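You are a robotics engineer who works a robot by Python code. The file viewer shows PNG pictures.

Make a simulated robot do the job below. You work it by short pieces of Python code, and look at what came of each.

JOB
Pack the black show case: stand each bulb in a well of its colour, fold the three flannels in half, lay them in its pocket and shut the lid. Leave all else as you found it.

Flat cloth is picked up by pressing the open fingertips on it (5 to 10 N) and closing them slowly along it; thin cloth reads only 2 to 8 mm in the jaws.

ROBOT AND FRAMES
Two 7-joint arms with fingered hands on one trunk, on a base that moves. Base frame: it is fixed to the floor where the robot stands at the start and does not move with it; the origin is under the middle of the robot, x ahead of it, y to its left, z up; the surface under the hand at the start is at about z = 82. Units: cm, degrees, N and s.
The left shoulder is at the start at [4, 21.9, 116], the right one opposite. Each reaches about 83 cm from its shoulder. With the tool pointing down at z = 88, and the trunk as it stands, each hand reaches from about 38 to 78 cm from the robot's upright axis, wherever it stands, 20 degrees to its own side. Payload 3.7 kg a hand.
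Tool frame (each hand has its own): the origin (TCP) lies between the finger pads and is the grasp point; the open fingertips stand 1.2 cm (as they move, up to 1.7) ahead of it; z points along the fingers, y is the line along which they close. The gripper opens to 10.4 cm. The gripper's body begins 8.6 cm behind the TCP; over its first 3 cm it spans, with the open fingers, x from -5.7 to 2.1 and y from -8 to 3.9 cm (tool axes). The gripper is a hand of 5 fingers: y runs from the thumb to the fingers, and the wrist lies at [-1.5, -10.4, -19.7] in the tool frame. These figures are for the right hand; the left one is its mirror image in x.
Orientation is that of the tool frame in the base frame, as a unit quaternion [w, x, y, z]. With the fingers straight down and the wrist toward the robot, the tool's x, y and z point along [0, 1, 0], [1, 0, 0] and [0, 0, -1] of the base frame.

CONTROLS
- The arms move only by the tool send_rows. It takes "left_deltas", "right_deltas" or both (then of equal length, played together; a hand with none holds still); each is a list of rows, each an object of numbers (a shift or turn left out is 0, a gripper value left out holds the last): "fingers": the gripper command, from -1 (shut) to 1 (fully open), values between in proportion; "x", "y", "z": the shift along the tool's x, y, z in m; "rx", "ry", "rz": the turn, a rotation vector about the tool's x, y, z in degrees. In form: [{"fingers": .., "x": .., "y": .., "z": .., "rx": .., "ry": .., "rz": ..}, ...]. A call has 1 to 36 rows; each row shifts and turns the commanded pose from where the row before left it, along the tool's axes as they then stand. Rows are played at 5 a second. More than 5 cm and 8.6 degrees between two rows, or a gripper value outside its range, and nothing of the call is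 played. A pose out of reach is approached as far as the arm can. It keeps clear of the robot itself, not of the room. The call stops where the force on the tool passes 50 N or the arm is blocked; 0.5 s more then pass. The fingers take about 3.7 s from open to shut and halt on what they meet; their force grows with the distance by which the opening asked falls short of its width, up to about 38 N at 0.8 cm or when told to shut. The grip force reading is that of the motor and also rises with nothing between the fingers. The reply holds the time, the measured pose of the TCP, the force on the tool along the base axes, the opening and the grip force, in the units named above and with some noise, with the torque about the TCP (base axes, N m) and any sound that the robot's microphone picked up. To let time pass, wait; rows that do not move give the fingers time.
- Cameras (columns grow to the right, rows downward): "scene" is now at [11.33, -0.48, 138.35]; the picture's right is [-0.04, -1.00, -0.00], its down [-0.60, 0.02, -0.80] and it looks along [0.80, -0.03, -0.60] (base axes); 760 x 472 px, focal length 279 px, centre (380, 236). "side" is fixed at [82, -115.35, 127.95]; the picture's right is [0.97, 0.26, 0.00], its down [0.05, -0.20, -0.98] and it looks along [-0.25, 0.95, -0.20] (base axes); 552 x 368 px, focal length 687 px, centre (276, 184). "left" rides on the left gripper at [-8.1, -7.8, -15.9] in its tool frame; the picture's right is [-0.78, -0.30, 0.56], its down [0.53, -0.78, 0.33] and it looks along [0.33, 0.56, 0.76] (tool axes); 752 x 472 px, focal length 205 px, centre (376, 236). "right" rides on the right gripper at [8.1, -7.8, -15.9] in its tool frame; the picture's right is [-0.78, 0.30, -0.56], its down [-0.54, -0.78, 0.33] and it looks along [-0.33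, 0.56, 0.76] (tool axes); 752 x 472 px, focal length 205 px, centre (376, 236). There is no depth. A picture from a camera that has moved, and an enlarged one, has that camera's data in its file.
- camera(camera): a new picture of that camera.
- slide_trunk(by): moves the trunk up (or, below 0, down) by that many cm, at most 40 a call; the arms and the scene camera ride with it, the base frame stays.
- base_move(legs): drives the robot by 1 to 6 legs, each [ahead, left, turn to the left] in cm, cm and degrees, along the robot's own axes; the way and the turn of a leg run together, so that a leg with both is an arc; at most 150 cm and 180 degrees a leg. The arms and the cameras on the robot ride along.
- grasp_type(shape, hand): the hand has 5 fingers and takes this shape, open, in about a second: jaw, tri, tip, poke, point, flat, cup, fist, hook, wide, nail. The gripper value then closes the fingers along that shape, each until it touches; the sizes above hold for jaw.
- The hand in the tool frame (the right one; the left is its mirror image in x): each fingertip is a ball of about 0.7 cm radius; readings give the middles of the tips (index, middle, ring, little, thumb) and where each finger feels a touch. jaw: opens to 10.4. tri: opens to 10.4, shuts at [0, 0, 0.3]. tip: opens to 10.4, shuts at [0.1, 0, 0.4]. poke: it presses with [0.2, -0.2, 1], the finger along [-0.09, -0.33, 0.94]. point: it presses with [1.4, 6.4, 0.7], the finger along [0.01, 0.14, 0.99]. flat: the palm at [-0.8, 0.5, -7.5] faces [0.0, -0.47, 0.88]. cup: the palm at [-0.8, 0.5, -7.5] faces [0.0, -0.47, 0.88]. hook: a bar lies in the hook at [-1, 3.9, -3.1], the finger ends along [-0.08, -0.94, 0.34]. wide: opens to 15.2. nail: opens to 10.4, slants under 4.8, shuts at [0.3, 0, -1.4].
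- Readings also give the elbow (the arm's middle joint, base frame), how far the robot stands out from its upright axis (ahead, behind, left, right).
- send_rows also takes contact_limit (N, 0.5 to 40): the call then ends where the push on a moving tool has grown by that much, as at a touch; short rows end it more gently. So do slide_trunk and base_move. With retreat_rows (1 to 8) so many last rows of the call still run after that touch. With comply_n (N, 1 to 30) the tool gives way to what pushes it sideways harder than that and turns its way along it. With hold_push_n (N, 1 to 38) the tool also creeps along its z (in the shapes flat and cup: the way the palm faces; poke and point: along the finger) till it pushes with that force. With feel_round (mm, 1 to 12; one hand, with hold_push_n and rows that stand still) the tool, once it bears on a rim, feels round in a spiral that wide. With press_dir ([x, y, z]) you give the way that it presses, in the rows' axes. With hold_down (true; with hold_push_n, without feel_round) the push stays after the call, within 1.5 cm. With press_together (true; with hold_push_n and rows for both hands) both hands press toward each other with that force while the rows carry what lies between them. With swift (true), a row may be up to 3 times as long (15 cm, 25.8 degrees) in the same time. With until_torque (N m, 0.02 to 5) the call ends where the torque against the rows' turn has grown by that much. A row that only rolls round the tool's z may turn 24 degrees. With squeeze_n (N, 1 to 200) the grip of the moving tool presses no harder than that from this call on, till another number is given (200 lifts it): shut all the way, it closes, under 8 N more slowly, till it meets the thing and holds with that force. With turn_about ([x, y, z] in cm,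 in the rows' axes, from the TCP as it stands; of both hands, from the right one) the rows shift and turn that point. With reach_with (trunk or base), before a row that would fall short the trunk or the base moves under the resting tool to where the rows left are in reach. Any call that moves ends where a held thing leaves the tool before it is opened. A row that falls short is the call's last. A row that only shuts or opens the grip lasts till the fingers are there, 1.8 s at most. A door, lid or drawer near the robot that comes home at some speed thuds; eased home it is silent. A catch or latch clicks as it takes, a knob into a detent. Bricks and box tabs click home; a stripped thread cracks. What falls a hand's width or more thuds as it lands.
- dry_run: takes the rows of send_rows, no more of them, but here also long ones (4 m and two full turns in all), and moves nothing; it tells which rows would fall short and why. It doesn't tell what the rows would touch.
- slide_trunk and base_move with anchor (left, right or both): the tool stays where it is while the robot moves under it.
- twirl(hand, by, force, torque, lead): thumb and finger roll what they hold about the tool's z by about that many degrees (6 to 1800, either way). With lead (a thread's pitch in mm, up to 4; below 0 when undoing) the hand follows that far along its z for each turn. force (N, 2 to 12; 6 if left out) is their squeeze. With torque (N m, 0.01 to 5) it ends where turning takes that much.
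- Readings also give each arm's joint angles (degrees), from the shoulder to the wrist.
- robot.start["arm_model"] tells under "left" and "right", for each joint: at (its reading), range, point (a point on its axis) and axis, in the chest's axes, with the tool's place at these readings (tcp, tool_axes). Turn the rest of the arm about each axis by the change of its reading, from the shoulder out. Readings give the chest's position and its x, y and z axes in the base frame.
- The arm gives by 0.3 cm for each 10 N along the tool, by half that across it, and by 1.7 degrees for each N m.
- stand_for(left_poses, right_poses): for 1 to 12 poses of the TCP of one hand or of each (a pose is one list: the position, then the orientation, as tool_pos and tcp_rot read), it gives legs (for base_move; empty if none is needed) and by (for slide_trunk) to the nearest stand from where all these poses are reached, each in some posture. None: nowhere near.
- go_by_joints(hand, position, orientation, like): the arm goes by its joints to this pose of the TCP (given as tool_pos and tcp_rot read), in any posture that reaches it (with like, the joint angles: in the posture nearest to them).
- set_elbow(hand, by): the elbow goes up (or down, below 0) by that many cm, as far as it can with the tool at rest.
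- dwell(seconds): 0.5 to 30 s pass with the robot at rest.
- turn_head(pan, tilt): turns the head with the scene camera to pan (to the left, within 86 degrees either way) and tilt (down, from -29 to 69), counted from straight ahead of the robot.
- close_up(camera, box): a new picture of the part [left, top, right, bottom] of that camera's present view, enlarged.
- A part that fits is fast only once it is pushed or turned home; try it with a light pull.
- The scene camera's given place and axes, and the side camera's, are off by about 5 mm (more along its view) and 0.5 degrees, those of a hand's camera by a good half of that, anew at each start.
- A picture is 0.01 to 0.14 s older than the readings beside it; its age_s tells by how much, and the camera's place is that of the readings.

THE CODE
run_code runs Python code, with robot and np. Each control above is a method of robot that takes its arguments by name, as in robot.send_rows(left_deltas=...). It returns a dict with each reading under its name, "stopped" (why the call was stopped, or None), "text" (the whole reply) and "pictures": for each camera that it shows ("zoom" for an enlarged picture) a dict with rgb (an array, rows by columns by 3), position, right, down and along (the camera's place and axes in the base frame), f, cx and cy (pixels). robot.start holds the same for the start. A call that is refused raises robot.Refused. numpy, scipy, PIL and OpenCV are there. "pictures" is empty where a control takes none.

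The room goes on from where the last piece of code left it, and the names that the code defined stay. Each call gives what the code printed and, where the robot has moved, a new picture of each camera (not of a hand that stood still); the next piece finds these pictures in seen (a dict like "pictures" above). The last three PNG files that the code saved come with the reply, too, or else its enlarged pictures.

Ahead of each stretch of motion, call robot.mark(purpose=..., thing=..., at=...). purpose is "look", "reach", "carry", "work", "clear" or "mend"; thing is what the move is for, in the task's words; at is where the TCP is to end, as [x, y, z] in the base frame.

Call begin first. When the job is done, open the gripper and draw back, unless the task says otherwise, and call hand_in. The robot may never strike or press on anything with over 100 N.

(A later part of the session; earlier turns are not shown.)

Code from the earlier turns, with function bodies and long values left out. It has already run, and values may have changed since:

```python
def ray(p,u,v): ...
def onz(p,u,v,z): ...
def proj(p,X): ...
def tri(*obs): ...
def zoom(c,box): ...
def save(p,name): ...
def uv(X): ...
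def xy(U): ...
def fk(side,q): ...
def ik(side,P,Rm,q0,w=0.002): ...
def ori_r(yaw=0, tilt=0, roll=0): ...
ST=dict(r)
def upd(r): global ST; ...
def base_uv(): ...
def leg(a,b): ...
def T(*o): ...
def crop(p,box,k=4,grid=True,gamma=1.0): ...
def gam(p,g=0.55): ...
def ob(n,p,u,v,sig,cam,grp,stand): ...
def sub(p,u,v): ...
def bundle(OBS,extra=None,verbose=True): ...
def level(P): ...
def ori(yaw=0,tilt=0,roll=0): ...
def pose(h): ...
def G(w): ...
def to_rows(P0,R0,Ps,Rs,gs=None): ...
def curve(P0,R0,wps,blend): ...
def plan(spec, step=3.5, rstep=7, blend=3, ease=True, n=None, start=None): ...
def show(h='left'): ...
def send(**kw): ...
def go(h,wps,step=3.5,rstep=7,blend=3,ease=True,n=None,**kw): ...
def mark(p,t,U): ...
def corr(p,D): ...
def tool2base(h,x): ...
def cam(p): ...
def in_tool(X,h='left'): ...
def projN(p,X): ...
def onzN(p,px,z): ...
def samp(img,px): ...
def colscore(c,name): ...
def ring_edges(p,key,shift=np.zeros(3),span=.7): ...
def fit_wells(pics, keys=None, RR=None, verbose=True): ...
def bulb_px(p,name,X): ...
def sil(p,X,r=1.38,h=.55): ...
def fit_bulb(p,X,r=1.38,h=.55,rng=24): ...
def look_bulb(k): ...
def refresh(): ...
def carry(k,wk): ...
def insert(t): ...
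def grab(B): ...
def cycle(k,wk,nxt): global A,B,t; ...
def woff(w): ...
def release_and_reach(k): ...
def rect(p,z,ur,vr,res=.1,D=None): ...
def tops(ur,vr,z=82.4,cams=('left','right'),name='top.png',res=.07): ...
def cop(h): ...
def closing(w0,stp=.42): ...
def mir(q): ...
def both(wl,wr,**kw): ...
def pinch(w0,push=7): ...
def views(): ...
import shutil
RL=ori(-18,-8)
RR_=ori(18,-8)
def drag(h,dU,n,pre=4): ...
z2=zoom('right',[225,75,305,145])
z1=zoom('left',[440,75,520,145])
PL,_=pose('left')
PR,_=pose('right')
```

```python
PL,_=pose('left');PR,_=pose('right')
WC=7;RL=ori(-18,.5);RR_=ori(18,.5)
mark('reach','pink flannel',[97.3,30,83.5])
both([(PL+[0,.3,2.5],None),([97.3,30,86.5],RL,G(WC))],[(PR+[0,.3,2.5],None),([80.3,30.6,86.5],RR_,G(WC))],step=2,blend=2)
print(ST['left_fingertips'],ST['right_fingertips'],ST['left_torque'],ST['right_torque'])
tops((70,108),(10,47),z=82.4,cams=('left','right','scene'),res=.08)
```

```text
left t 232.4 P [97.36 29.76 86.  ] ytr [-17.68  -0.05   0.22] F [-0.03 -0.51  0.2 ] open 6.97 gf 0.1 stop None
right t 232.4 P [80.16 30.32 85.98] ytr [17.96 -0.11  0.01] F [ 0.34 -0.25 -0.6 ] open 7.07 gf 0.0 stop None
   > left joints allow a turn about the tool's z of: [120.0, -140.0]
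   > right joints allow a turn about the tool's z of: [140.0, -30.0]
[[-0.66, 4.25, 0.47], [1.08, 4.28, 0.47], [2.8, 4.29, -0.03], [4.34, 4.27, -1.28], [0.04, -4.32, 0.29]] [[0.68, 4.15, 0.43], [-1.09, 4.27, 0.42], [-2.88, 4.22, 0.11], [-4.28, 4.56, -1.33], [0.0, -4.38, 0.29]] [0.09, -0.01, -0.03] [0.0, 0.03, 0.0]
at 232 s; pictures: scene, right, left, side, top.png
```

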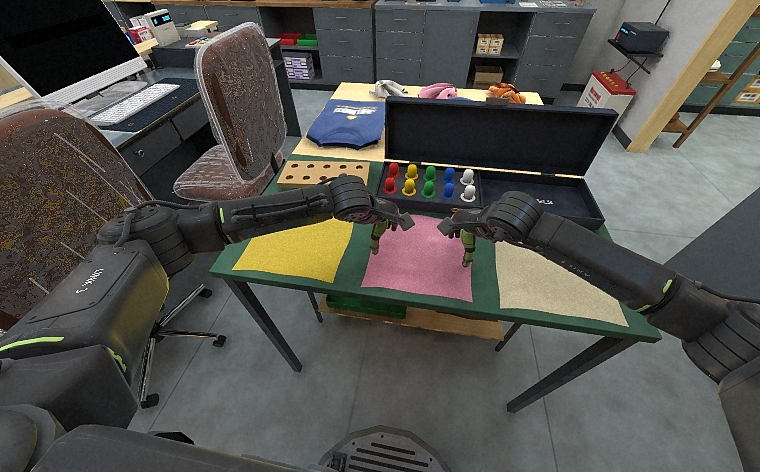

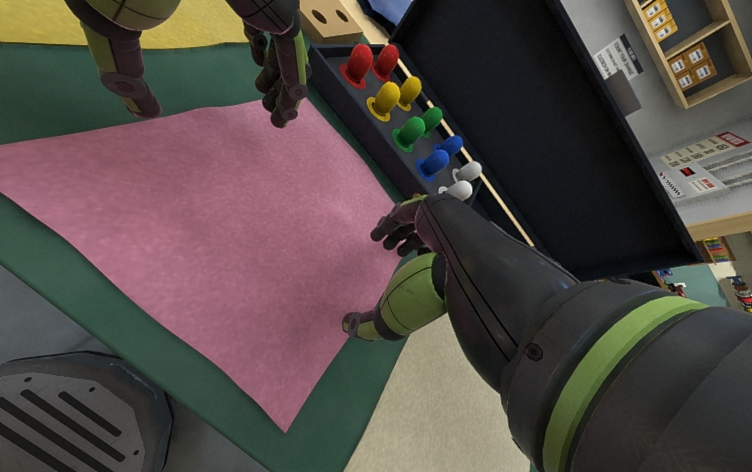

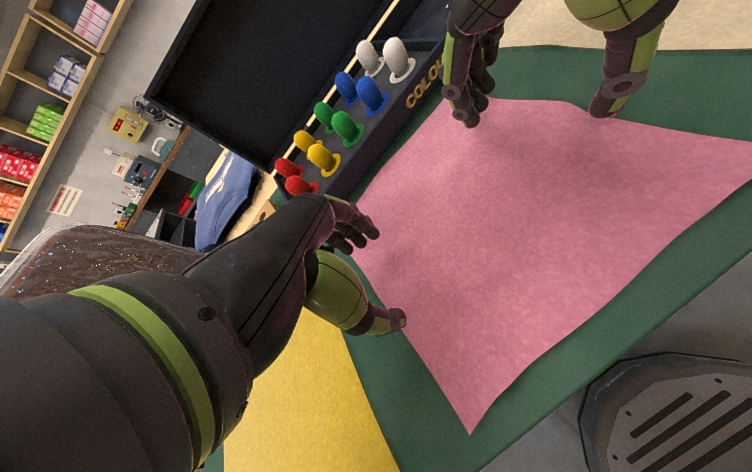

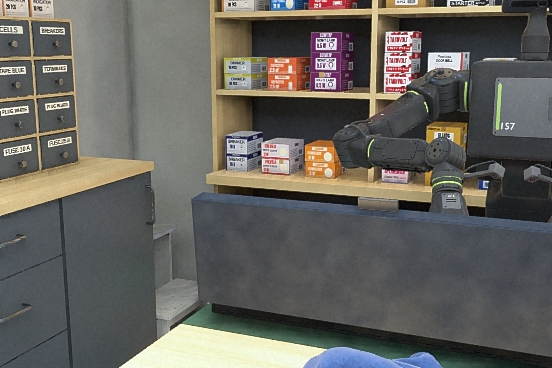

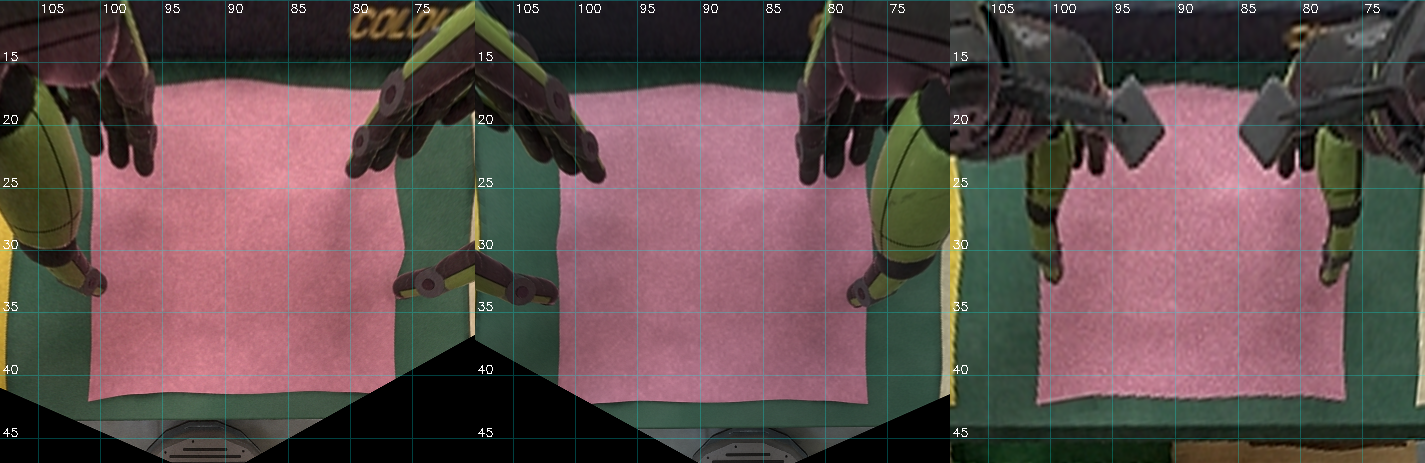

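```python
RL=ori(-18,.6);RR_=ori(18,.6)
both([([97.2,29.45,84.0],RL)],[([80.2,29.95,84.0],RR_)],step=1.5)
def tare():
    global TARE
    TARE={h:(uv(ST[h+'_force']),uv(ST[h+'_torque'])) for h in('left','right')}
def share(h):
    P,R=pose(h);F=R.T@(uv(ST[h+'_force'])-TARE[h][0]);M=R.T@(uv(ST[h+'_torque'])-TARE[h][1])*100
    t=np.array(ST[h+'_fingertips']);yf=t[:2,1].mean();yt=t[4,1];y=(M[0]+1.05*F[1])/F[2]
    s_=(y-yt)/(yf-yt);print(h,'F',F,'cop y %.2f fingers %.2f thumb %.2f share on fingers %.2f'%(y,yf,yt,s_),'z',t[[0,1,4],2]);return s_
tare()
mark('work','pink flannel',[97.2,29.4,83.4])
send(left_deltas=[{}]*6,right_deltas=[{}]*6,hold_push_n=11,squeeze_n=20);share('left');share('right')
```

```text
left t 233.6 P [97.22 29.51 83.94] ytr [-17.68   0.47  -0.01] F [-0.03 -0.51  0.4 ] open 6.97 gf 0.1 stop None
right t 233.6 P [80.23 29.91 83.89] ytr [18.07  0.22 -0.13] F [ 0.64 -0.21 -0.4 ] open 7.07 gf 0.1 stop None
   > left joints allow a turn about the tool's z of: [110.0, -130.0]
   > right joints allow a turn about the tool's z of: [140.0, -30.0]
left t 235.3 P [97.23 29.32 83.6 ] ytr [-17.93   0.72  -0.07] F [ 1.01 -1.37 11.2 ] open 7.21 gf 0.0 stop None
right t 235.3 P [80.26 29.82 83.41] ytr [17.96  0.8  -0.07] F [-1.19  1.24 11.5 ] open 6.83 gf 0.1 stop None
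   > left_mean force: [0.3, -1.26, 8.54]
   > right_mean force: [-0.54, 0.1, 8.33]
   > left joints allow a turn about the tool's z of: [110.0, -130.0]
   > right joints allow a turn about the tool's z of: [140.0, -30.0]
left F [  1.24   0.64 -10.79] cop y -2.09 fingers 4.27 thumb -4.44 share on fingers 0.27 z [0.47 0.4  0.26]
right F [ -1.3   -1.78 -11.92] cop y -0.77 fingers 4.16 thumb -4.49 share on fingers 0.43 z [0.43 0.3  0.14]
at 235 s; pictures: scene, right, left, side
```

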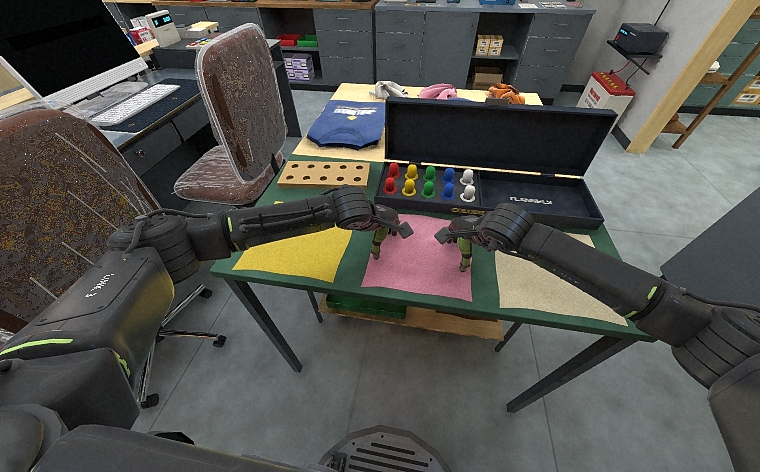

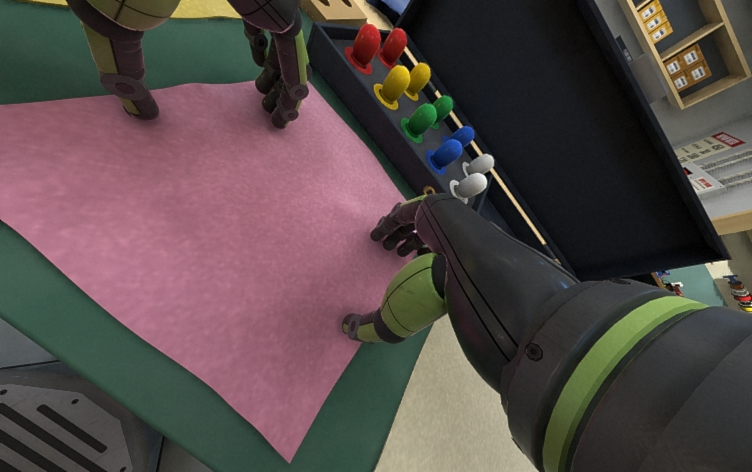

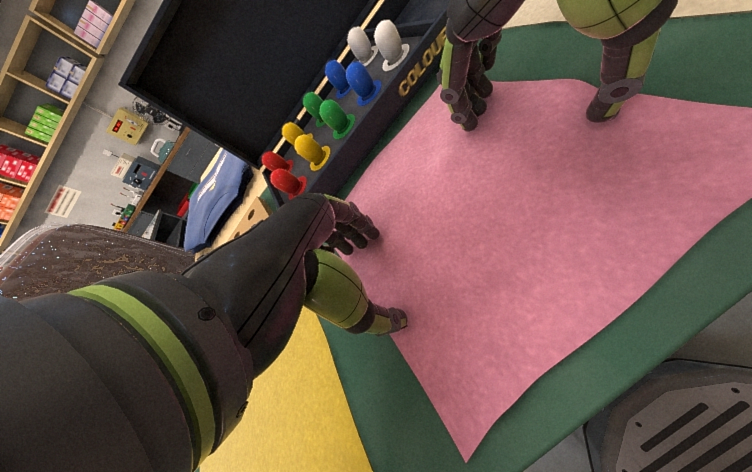

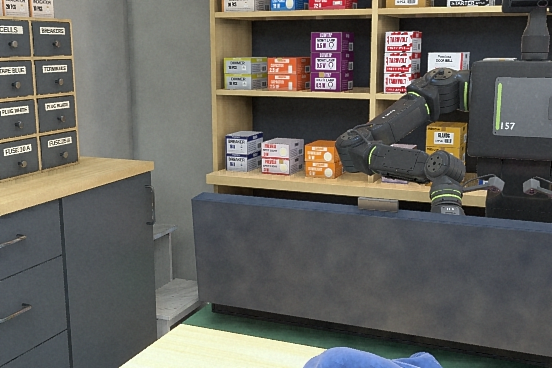

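```python
def steps(w0,w1,stp=.45): return [dict(fingers=G(w),z=2e-5) for w in np.linspace(w0,w1,int(round((w0-w1)/stp))+1)[1:]]
rows=steps(7,3.8)+[{}]
send(left_deltas=rows,right_deltas=rows,hold_push_n=11);share('left');share('right')
tops((70,108),(10,47),z=82.4);views()
```

```text
left t 240.2 P [97.05 29.15 83.55] ytr [-18.03   1.86  -0.39] F [-1.54 -4.77 11.3 ] open 2.65 gf 1.8 stop None
right t 240.2 P [80.5  29.58 83.39] ytr [18.18  1.86  0.18] F [ 2.18 -4.64 10.9 ] open 2.73 gf 1.6 stop None
   > left_mean force: [-1.94, -2.71, 10.31]
   > right_mean force: [1.48, -3.36, 9.98]
   > right_touch: [[1.03, 2.38, 1.25], -, -, -, -]
   > left joints allow a turn about the tool's z of: [110.0, -130.0]
   > right joints allow a turn about the tool's z of: [140.0, -30.0]
left F [ -0.19   4.87 -10.75] cop y 1.81 fingers 2.15 thumb -1.47 share on fingers 0.91 z [0.43 0.29 0.14]
right F [  0.12   5.05 -11.14] cop y 1.51 fingers 2.27 thumb -1.18 share on fingers 0.78 z [0.37 0.28 0.1 ]
at 240 s; pictures: scene, right, left, side, top.png, a.png
```

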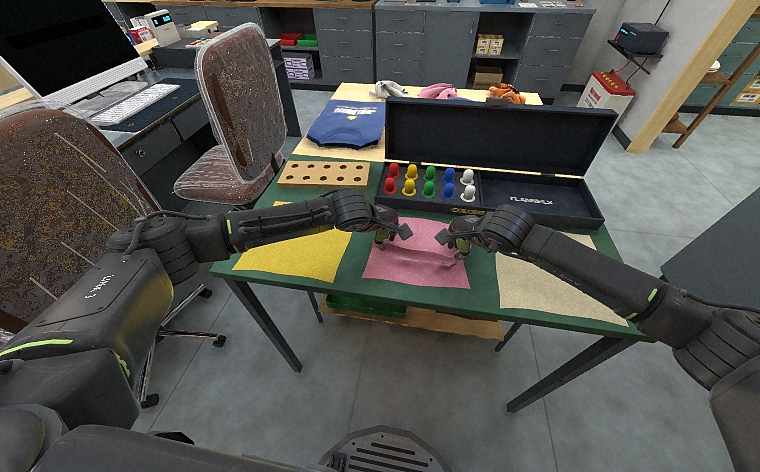

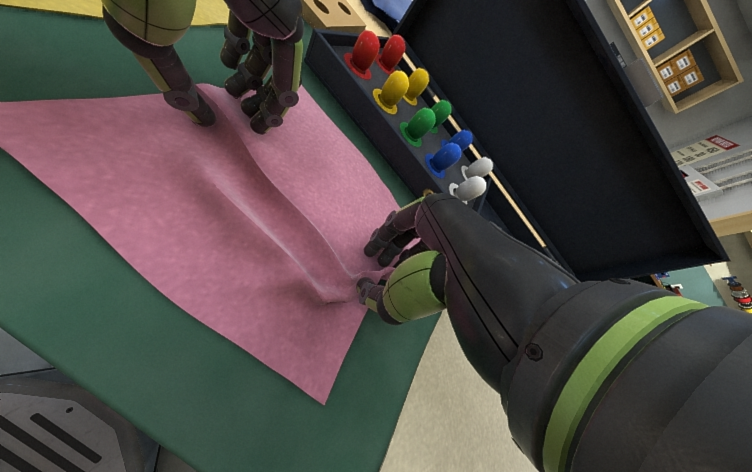

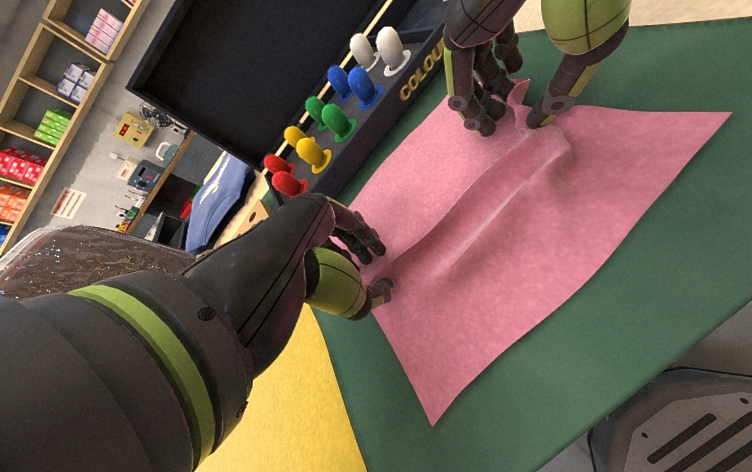

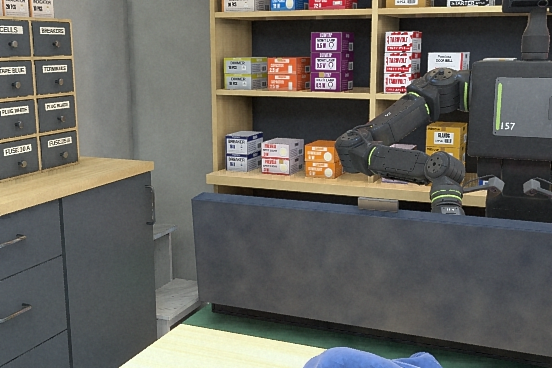

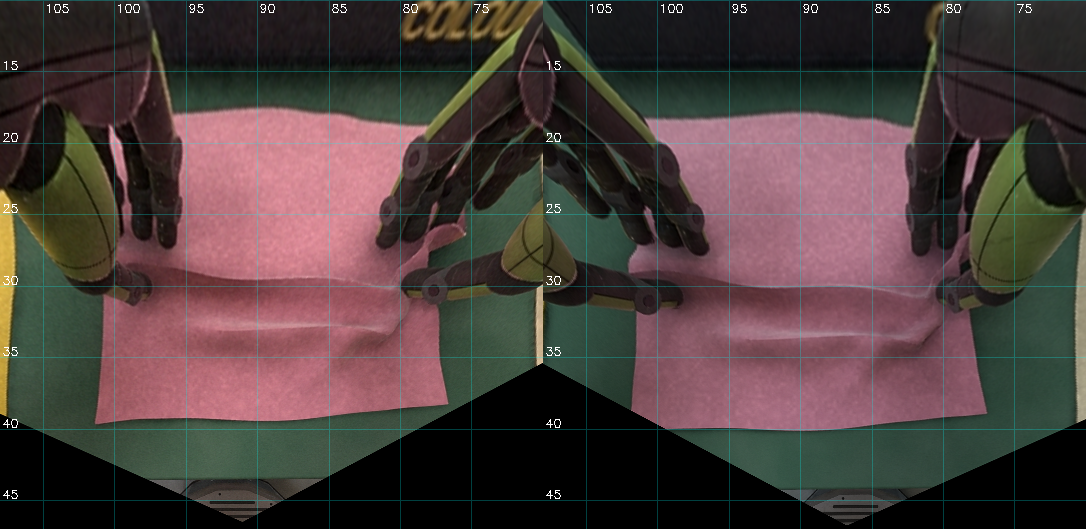

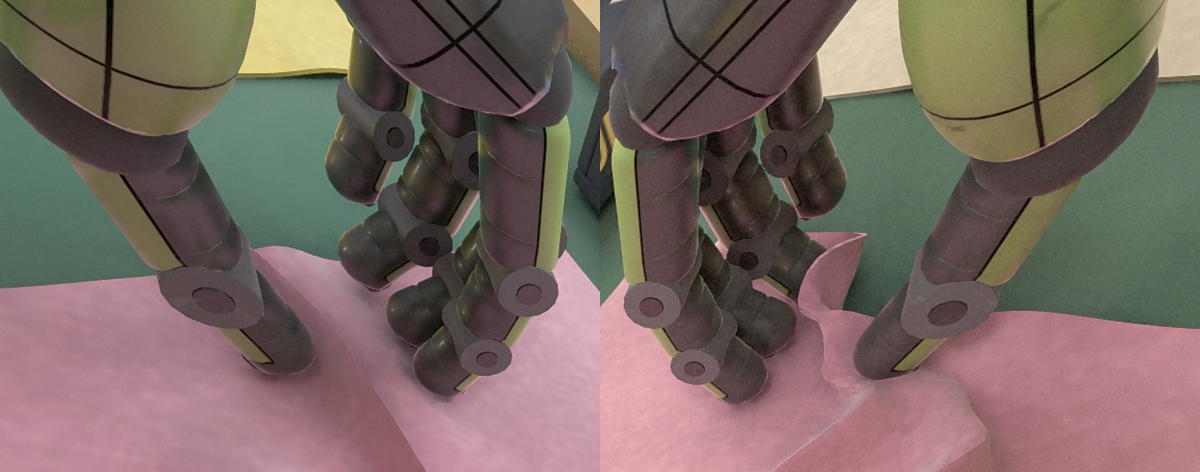

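```python
rows=[dict(fingers=-1,z=2e-5)]+[{}]*6
send(left_deltas=rows,right_deltas=rows,hold_push_n=9,squeeze_n=15);print(ST['left_fingertips'],ST['right_fingertips'])
views();shutil.copy('a.png','b.png')
PL,_=pose('left');PR,_=pose('right')
both([(PL+[0,.3,4.5],None)],[(PR+[0,.3,4.5],None)],step=1.2);print(ST['left_fingertips'],ST['right_fingertips'])
views()
```

```text
left t 242.4 P [97.13 29.1  83.54] ytr [-18.03   1.61  -0.33] F [-1.92 -5.63 10.2 ] open 0.78 gf 15.4 stop None
right t 242.4 P [80.58 29.55 83.41] ytr [18.18  1.75  0.31] F [ 4.83 -5.47  9.3 ] open 1.65 gf 14.9 stop None
   > left_mean force: [-3.06, -5.12, 9.34]
   > right_mean force: [3.39, -6.24, 9.07]
   > left joints allow a turn about the tool's z of: [110.0, -130.0]
   > right joints allow a turn about the tool's z of: [140.0, -30.0]
[[-0.69, 1.07, 0.42], [1.12, 1.01, 0.16], [2.81, 0.68, -0.01], [4.37, 0.97, -1.21], [-0.13, 0.37, -0.14]] [[0.59, 1.68, 0.36], [-1.17, 1.51, 0.17], [-2.79, 1.23, 0.07], [-4.21, 1.38, -1.21], [0.12, 0.04, -0.16]]
left t 243.4 P [97.21 29.6  83.99] ytr [-18.15   0.72  -0.07] F [-0.41 -0.67  0.3 ] open 0.0 gf 0.0 stop stopped in row 3 (left hand): the held thing left the tool; the commanded pose is now the measured one
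right t 243.4 P [80.18 30.05 83.75] ytr [17.96  0.57 -0.05] F [ 0.65 -0.31 -0.5 ] open 1.32 gf 14.7 stop stopped in row 3 (left hand): the held thing left the tool; the commanded pose is now the measured one
   > left joints allow a turn about the tool's z of: [110.0, -130.0]
   > right joints allow a turn about the tool's z of: [140.0, -30.0]
   > stopped in row 3 (left hand): the held thing left the tool; the commanded pose is now the measured one
[[-0.62, 0.9, 0.41], [1.08, 0.82, 0.34], [2.78, 0.19, -0.03], [4.33, 0.21, -1.21], [0.06, -0.45, 0.3]] [[0.56, 0.98, 0.25], [-0.94, 1.23, 0.19], [-2.87, 1.09, 0.1], [-4.23, 1.34, -1.18], [0.03, 0.25, -0.2]]
at 243 s; pictures: scene, right, left, side, b.png, a.png
```

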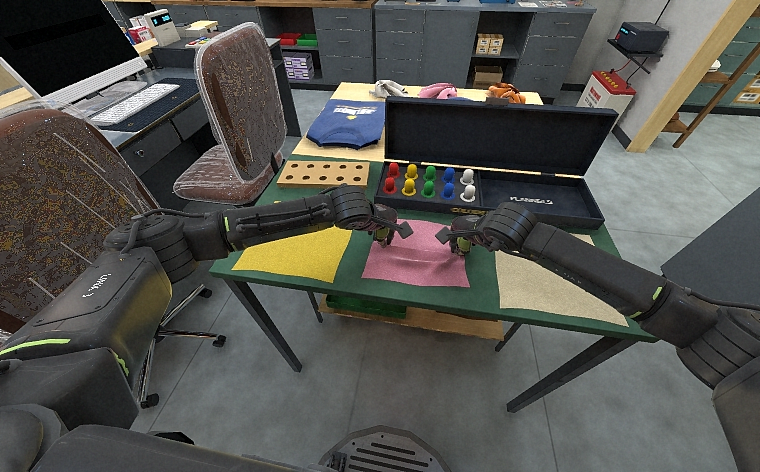

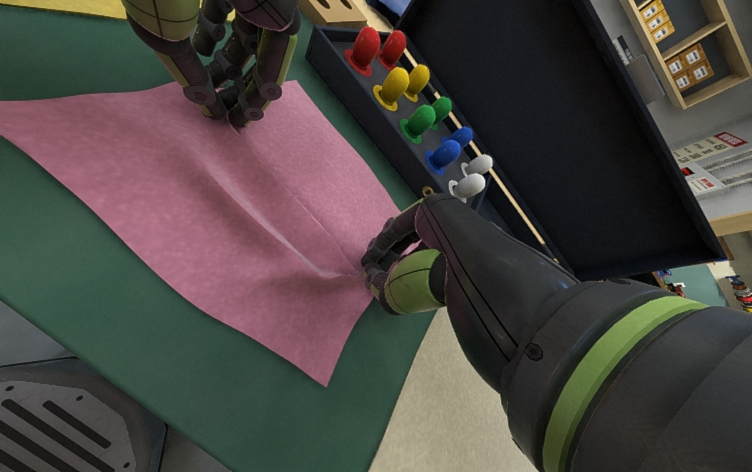

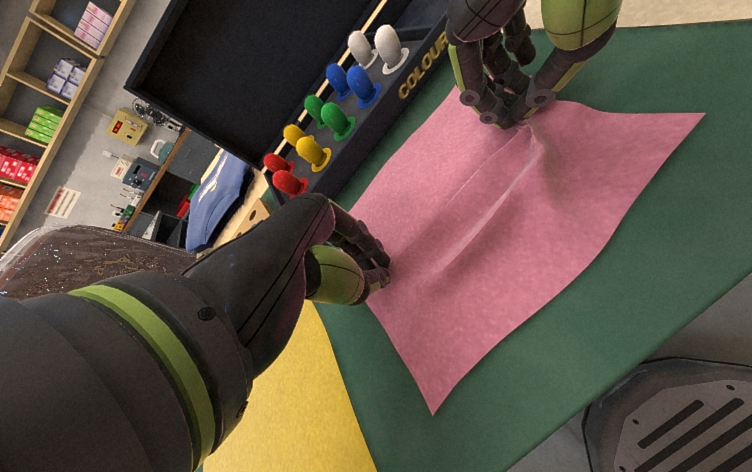

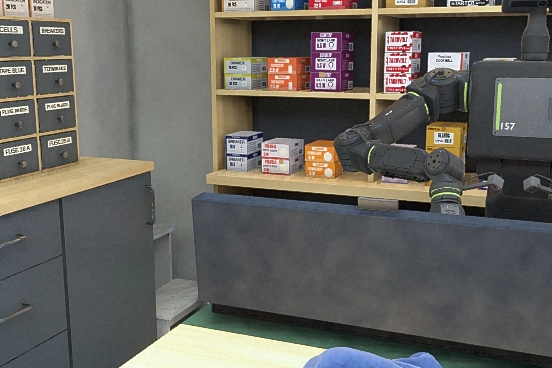

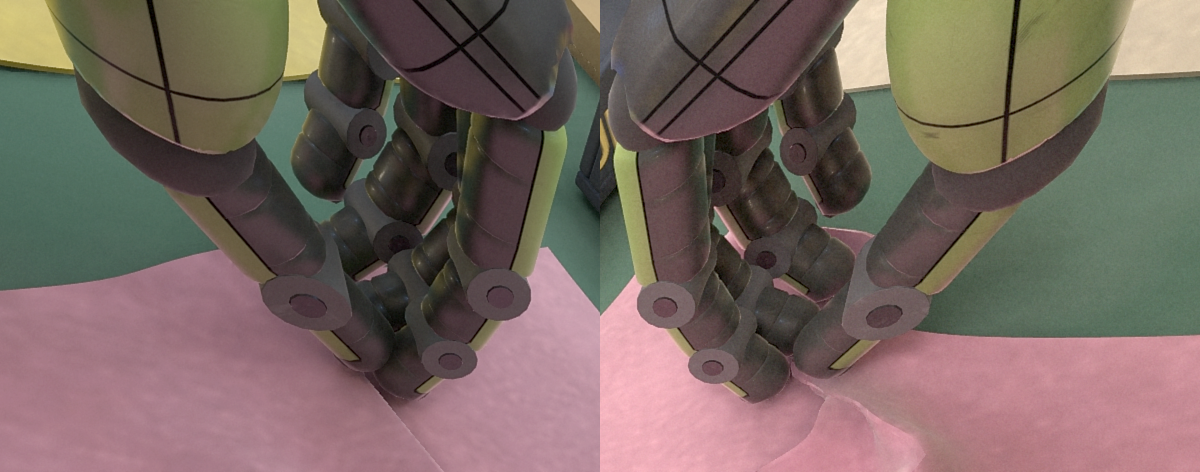

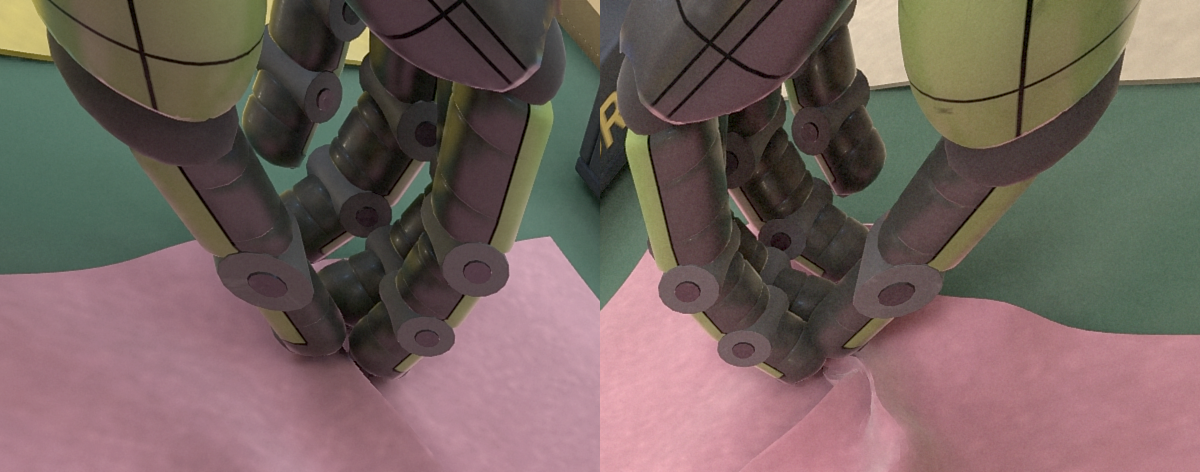

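```python
tops((70,108),(10,47),z=82.5)
save(gam(zoom('right',[170,70,330,200]),.8),'a.png');save(gam(zoom('left',[340,200,500,340]),.8),'b.png')
```

```text
at 243 s; pictures: top.png, a.png, b.png
```

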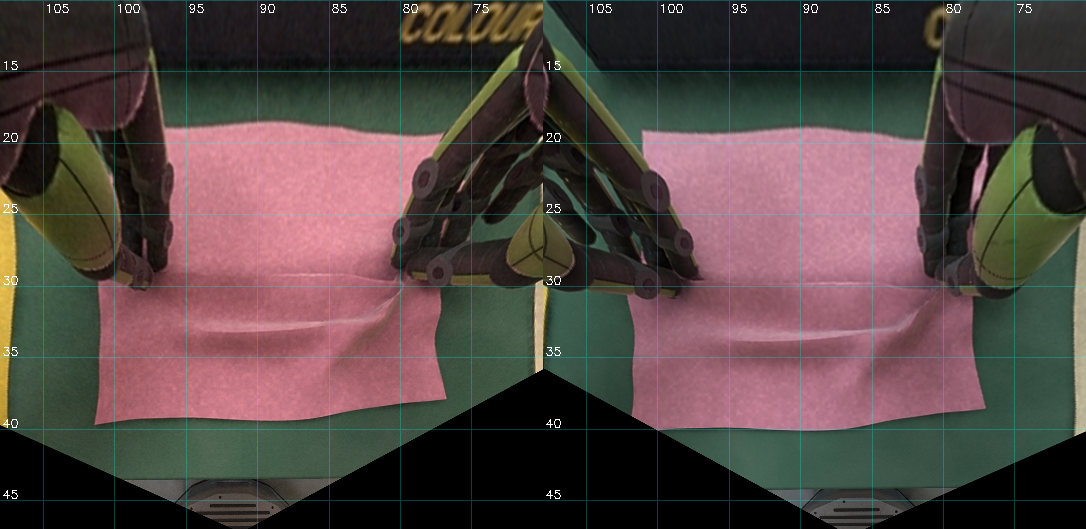

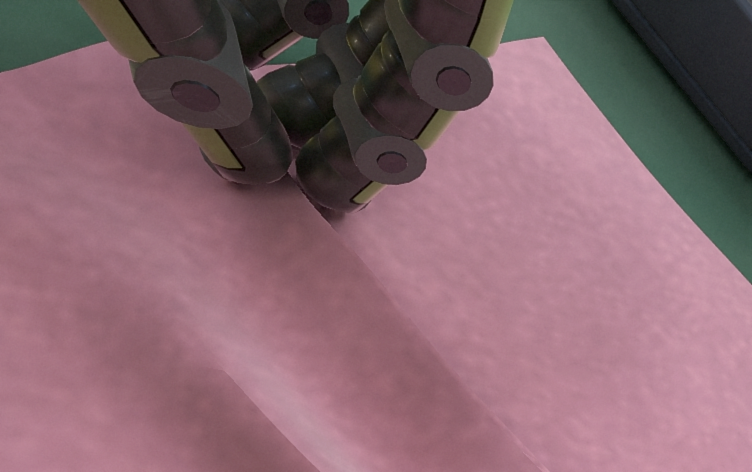

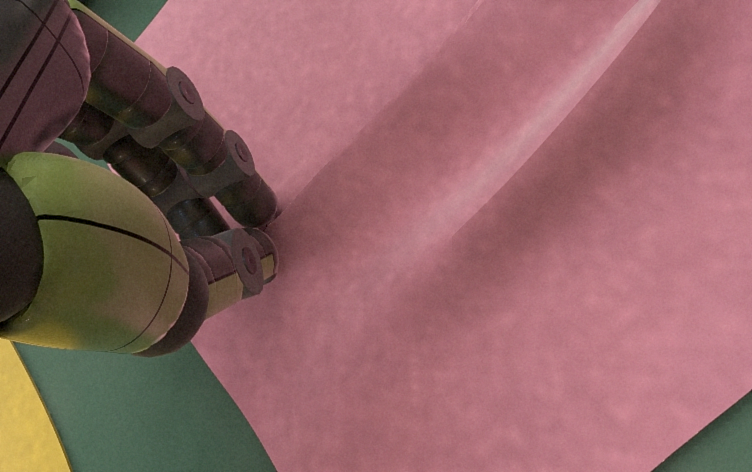

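```python
mark('mend','pink flannel',[97.2,29.3,83.5])
send(left_deltas=[dict(fingers=G(6.2))])
go('left',[([97.2,29.4,83.95],ori(-18,1.2))],step=1)
T_=TARE['right'];tare();TARE['right']=T_
send(left_deltas=[{}]*5+steps(6.2,3.8)+[{}],hold_push_n=11);share('left')
views();shutil.copy('a.png','b.png')
tops((70,108),(10,47),z=82.5)
```

```text
left t 244.6 P [97.24 29.54 84.01] ytr [-18.15   0.72  -0.07] F [-0.41 -0.67  0.3 ] open 6.02 gf 0.0 stop None
   > left_mean force: [-0.46, -0.57, 0.34]
   > right_mean force: [0.54, -0.45, -0.55]
   > left joints allow a turn about the tool's z of: [110.0, -130.0]
left t 245.1 P [97.22 29.42 83.89] ytr [-18.15   1.03   0.12] F [-0.32 -0.55  0.7 ] open 6.02 gf 0.1 stop None
   > left joints allow a turn about the tool's z of: [110.0, -140.0]
left t 249.0 P [97.08 29.12 83.46] ytr [-18.18   2.    -0.  ] F [-1.57 -2.45 10.2 ] open 2.92 gf 2.3 stop None
   > left_mean force: [-1.06, -1.33, 9.37]
   > right_mean force: [0.67, -0.36, -0.38]
   > left joints allow a turn about the tool's z of: [110.0, -130.0]
left F [-0.59  2.52 -9.42] cop y 2.19 fingers 2.29 thumb -1.34 share on fingers 0.97 z [0.29 0.34 0.12]
at 249 s; pictures: scene, right, left, side, a.png, b.png, top.png
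```

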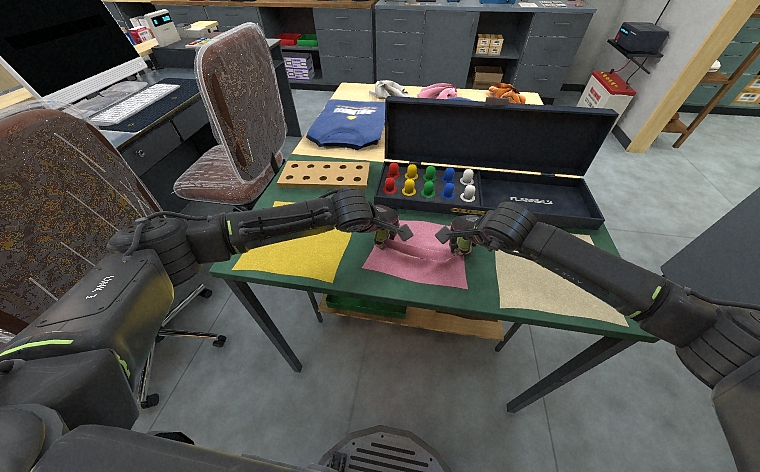

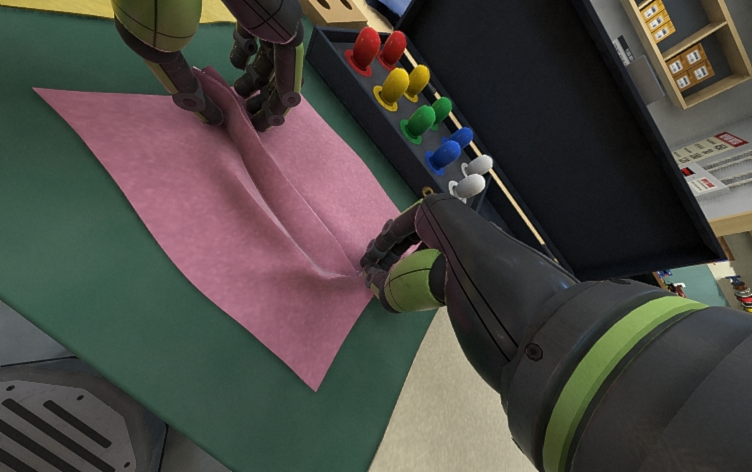

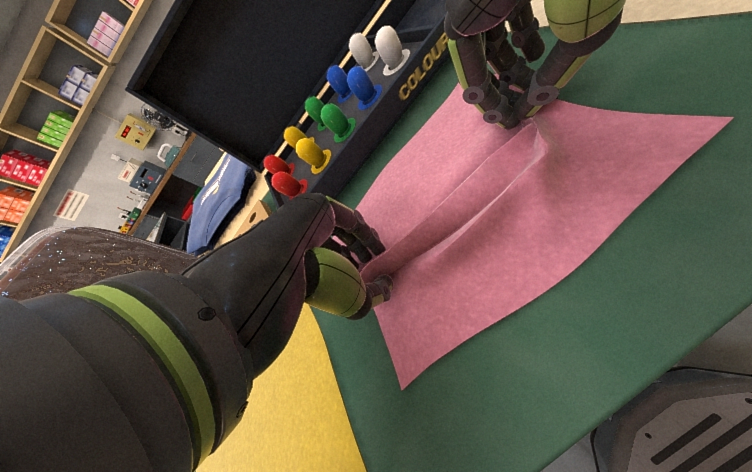

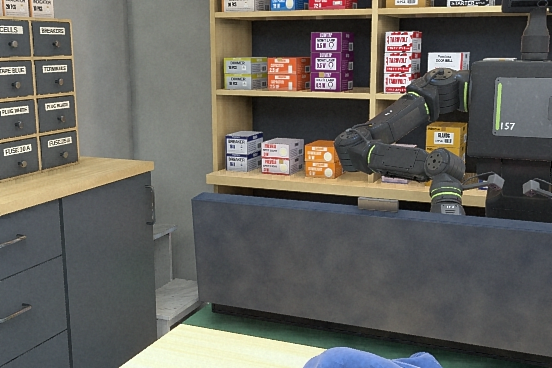

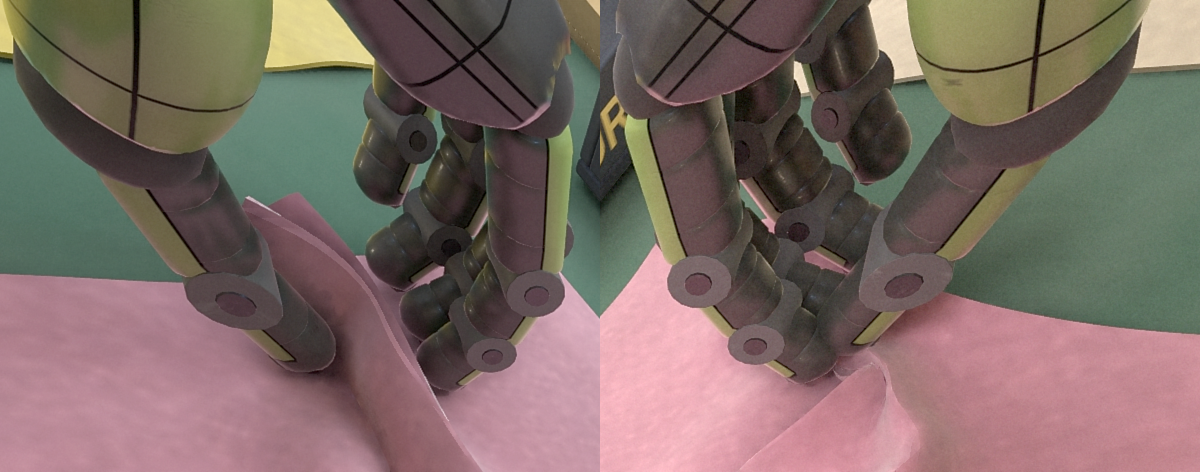

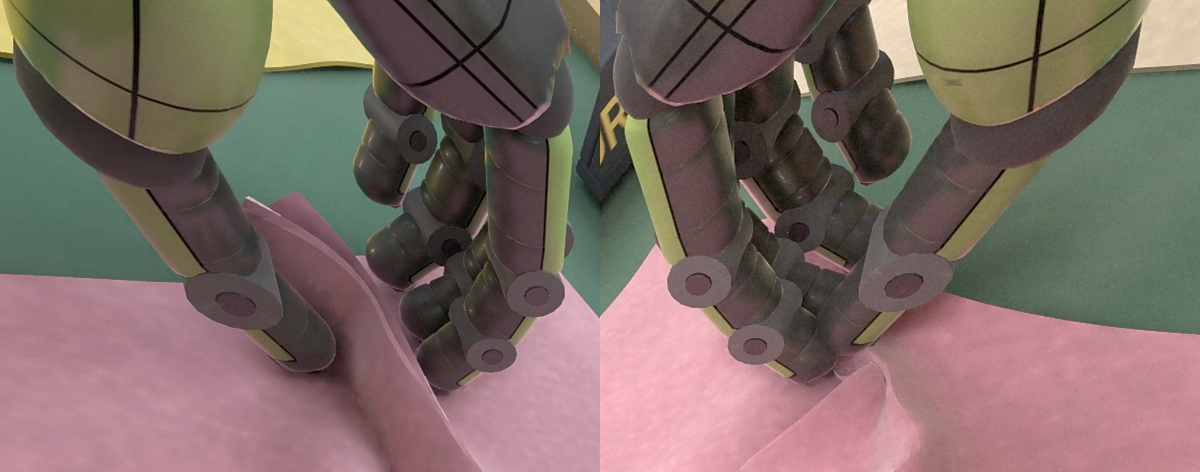

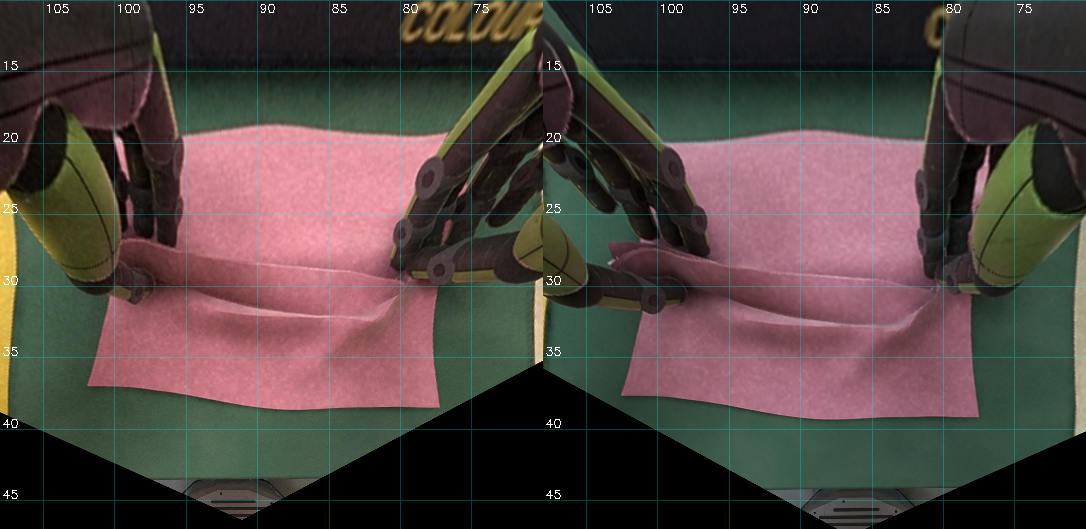

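```python
send(left_deltas=[dict(z=-.0022),dict(fingers=-1,z=2e-5)]+[{}]*5,squeeze_n=15);print(ST['left_fingertips'])
PL,_=pose('left');PR,_=pose('right')
mark('work','pink flannel',PL+[0,0,5])
both([([PL[0],29.6,88.5],ori(-18,0))],[([PR[0],30.1,88.5],ori(18,0))],step=1.2);print(ST['left_fingertips'],ST['right_fingertips'])
views()
```

```text
left t 251.1 P [97.08 29.13 83.51] ytr [-17.93   2.    -0.01] F [-1.07 -3.79  7.4 ] open 1.38 gf 15.2 stop None
   > left_mean force: [-2.03, -3.4, 6.8]
   > right_mean force: [0.44, -0.25, -0.33]
   > left joints allow a turn about the tool's z of: [110.0, -130.0]
[[-0.69, 1.59, 0.3], [1.08, 1.53, 0.24], [2.69, 1.26, 0.01], [4.25, 1.39, -1.21], [-0.22, 0.04, -0.12]]
left t 253.2 P [97.16 29.8  87.98] ytr [-18.04  -0.67  -0.16] F [-0.51 -0.68  0.4 ] open 0.84 gf 14.5 stop None
right t 253.2 P [80.18 30.07 88.53] ytr [17.96 -0.    0.  ] F [ 0.48 -0.54 -0.5 ] open 0.89 gf 15.6 stop None
   > left joints allow a turn about the tool's z of: [120.0, -140.0]
   > right joints allow a turn about the tool's z of: [150.0, -30.0]
[[-0.6, 1.41, 0.45], [1.16, 1.13, 0.23], [2.67, 0.88, 0.06], [4.32, 1.15, -1.25], [-0.04, -0.11, 0.0]] [[0.64, 0.9, 0.28], [-1.1, 1.12, 0.35], [-2.78, 0.84, -0.02], [-4.31, 0.99, -1.27], [0.03, 0.25, -0.2]]
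at 253 s; pictures: scene, right, left, side, a.png
```

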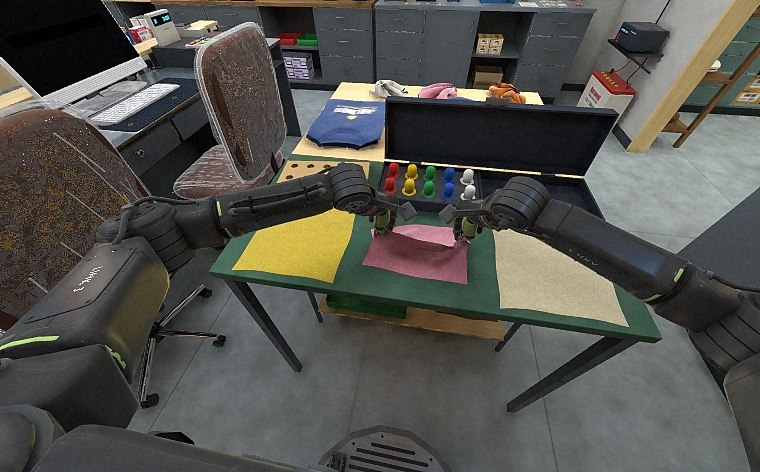

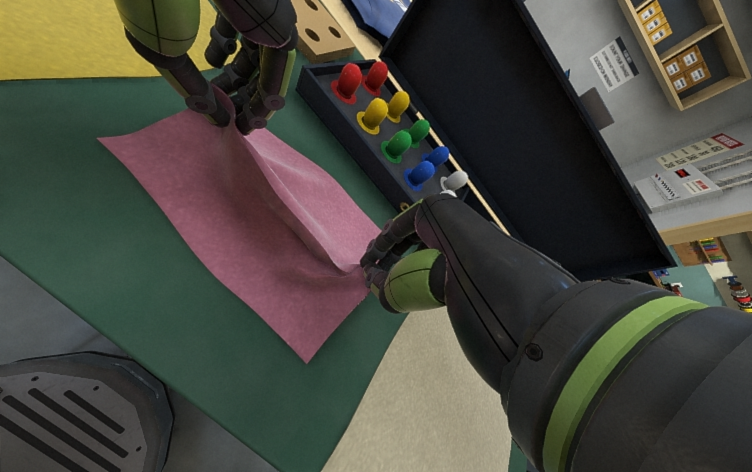

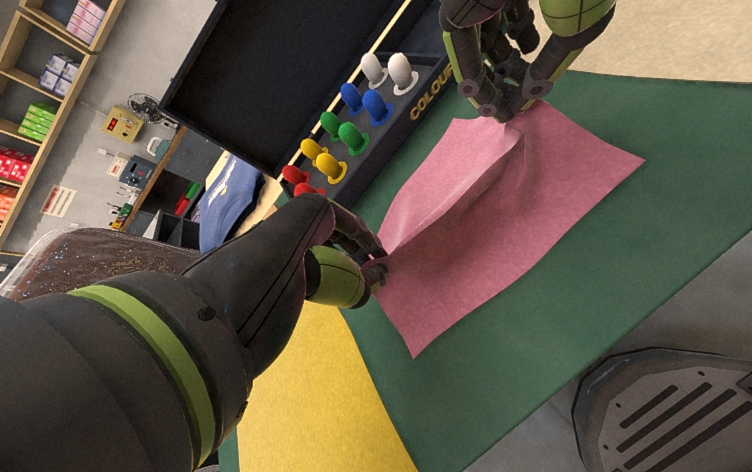

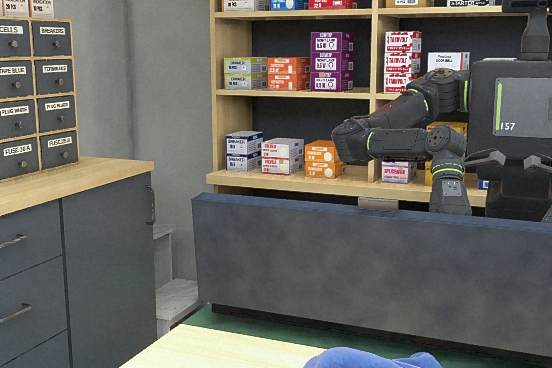

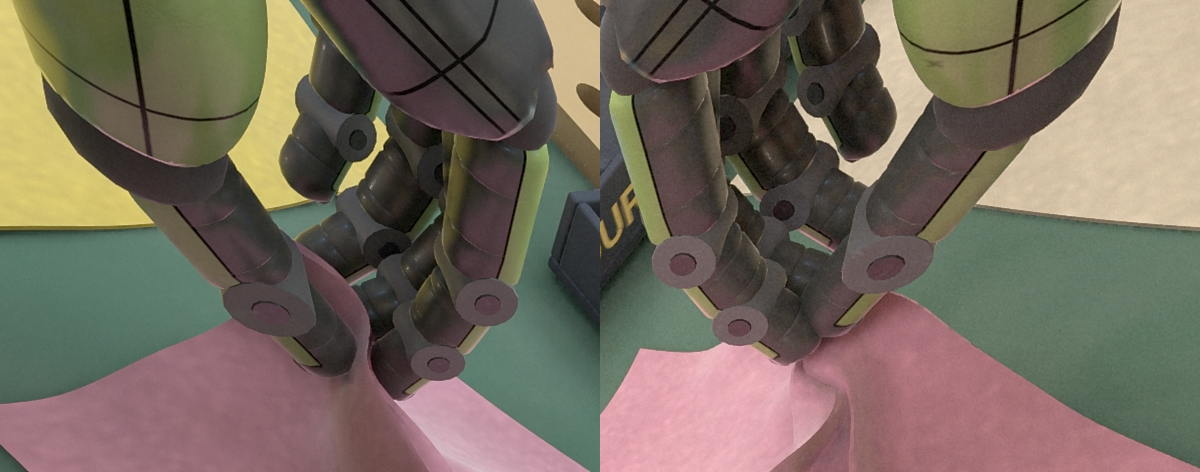

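```python
RL=ori(-18,0);RR_=ori(18,0)
mark('work','pink flannel',[97.6,29,96.5])
both([([97.6,28.5,96.5],RL)],[([79.8,28.7,96.5],RR_)],step=1.8)
save(zoom('scene',[340,180,500,300]),'a.png')
```

```text
left t 255.1 P [97.62 28.51 96.52] ytr [-18.04  -0.36   0.03] F [-0.17 -0.23  0.3 ] open 0.81 gf 15.7 stop None
right t 255.1 P [79.86 28.75 96.43] ytr [17.96 -0.01 -0.11] F [ 0.54 -0.23 -0.7 ] open 0.89 gf 15.4 stop None
   > left joints allow a turn about the tool's z of: [110.0, -130.0]
   > right joints allow a turn about the tool's z of: [140.0, -20.0]
at 255 s; pictures: scene, right, left, side, a.png
```

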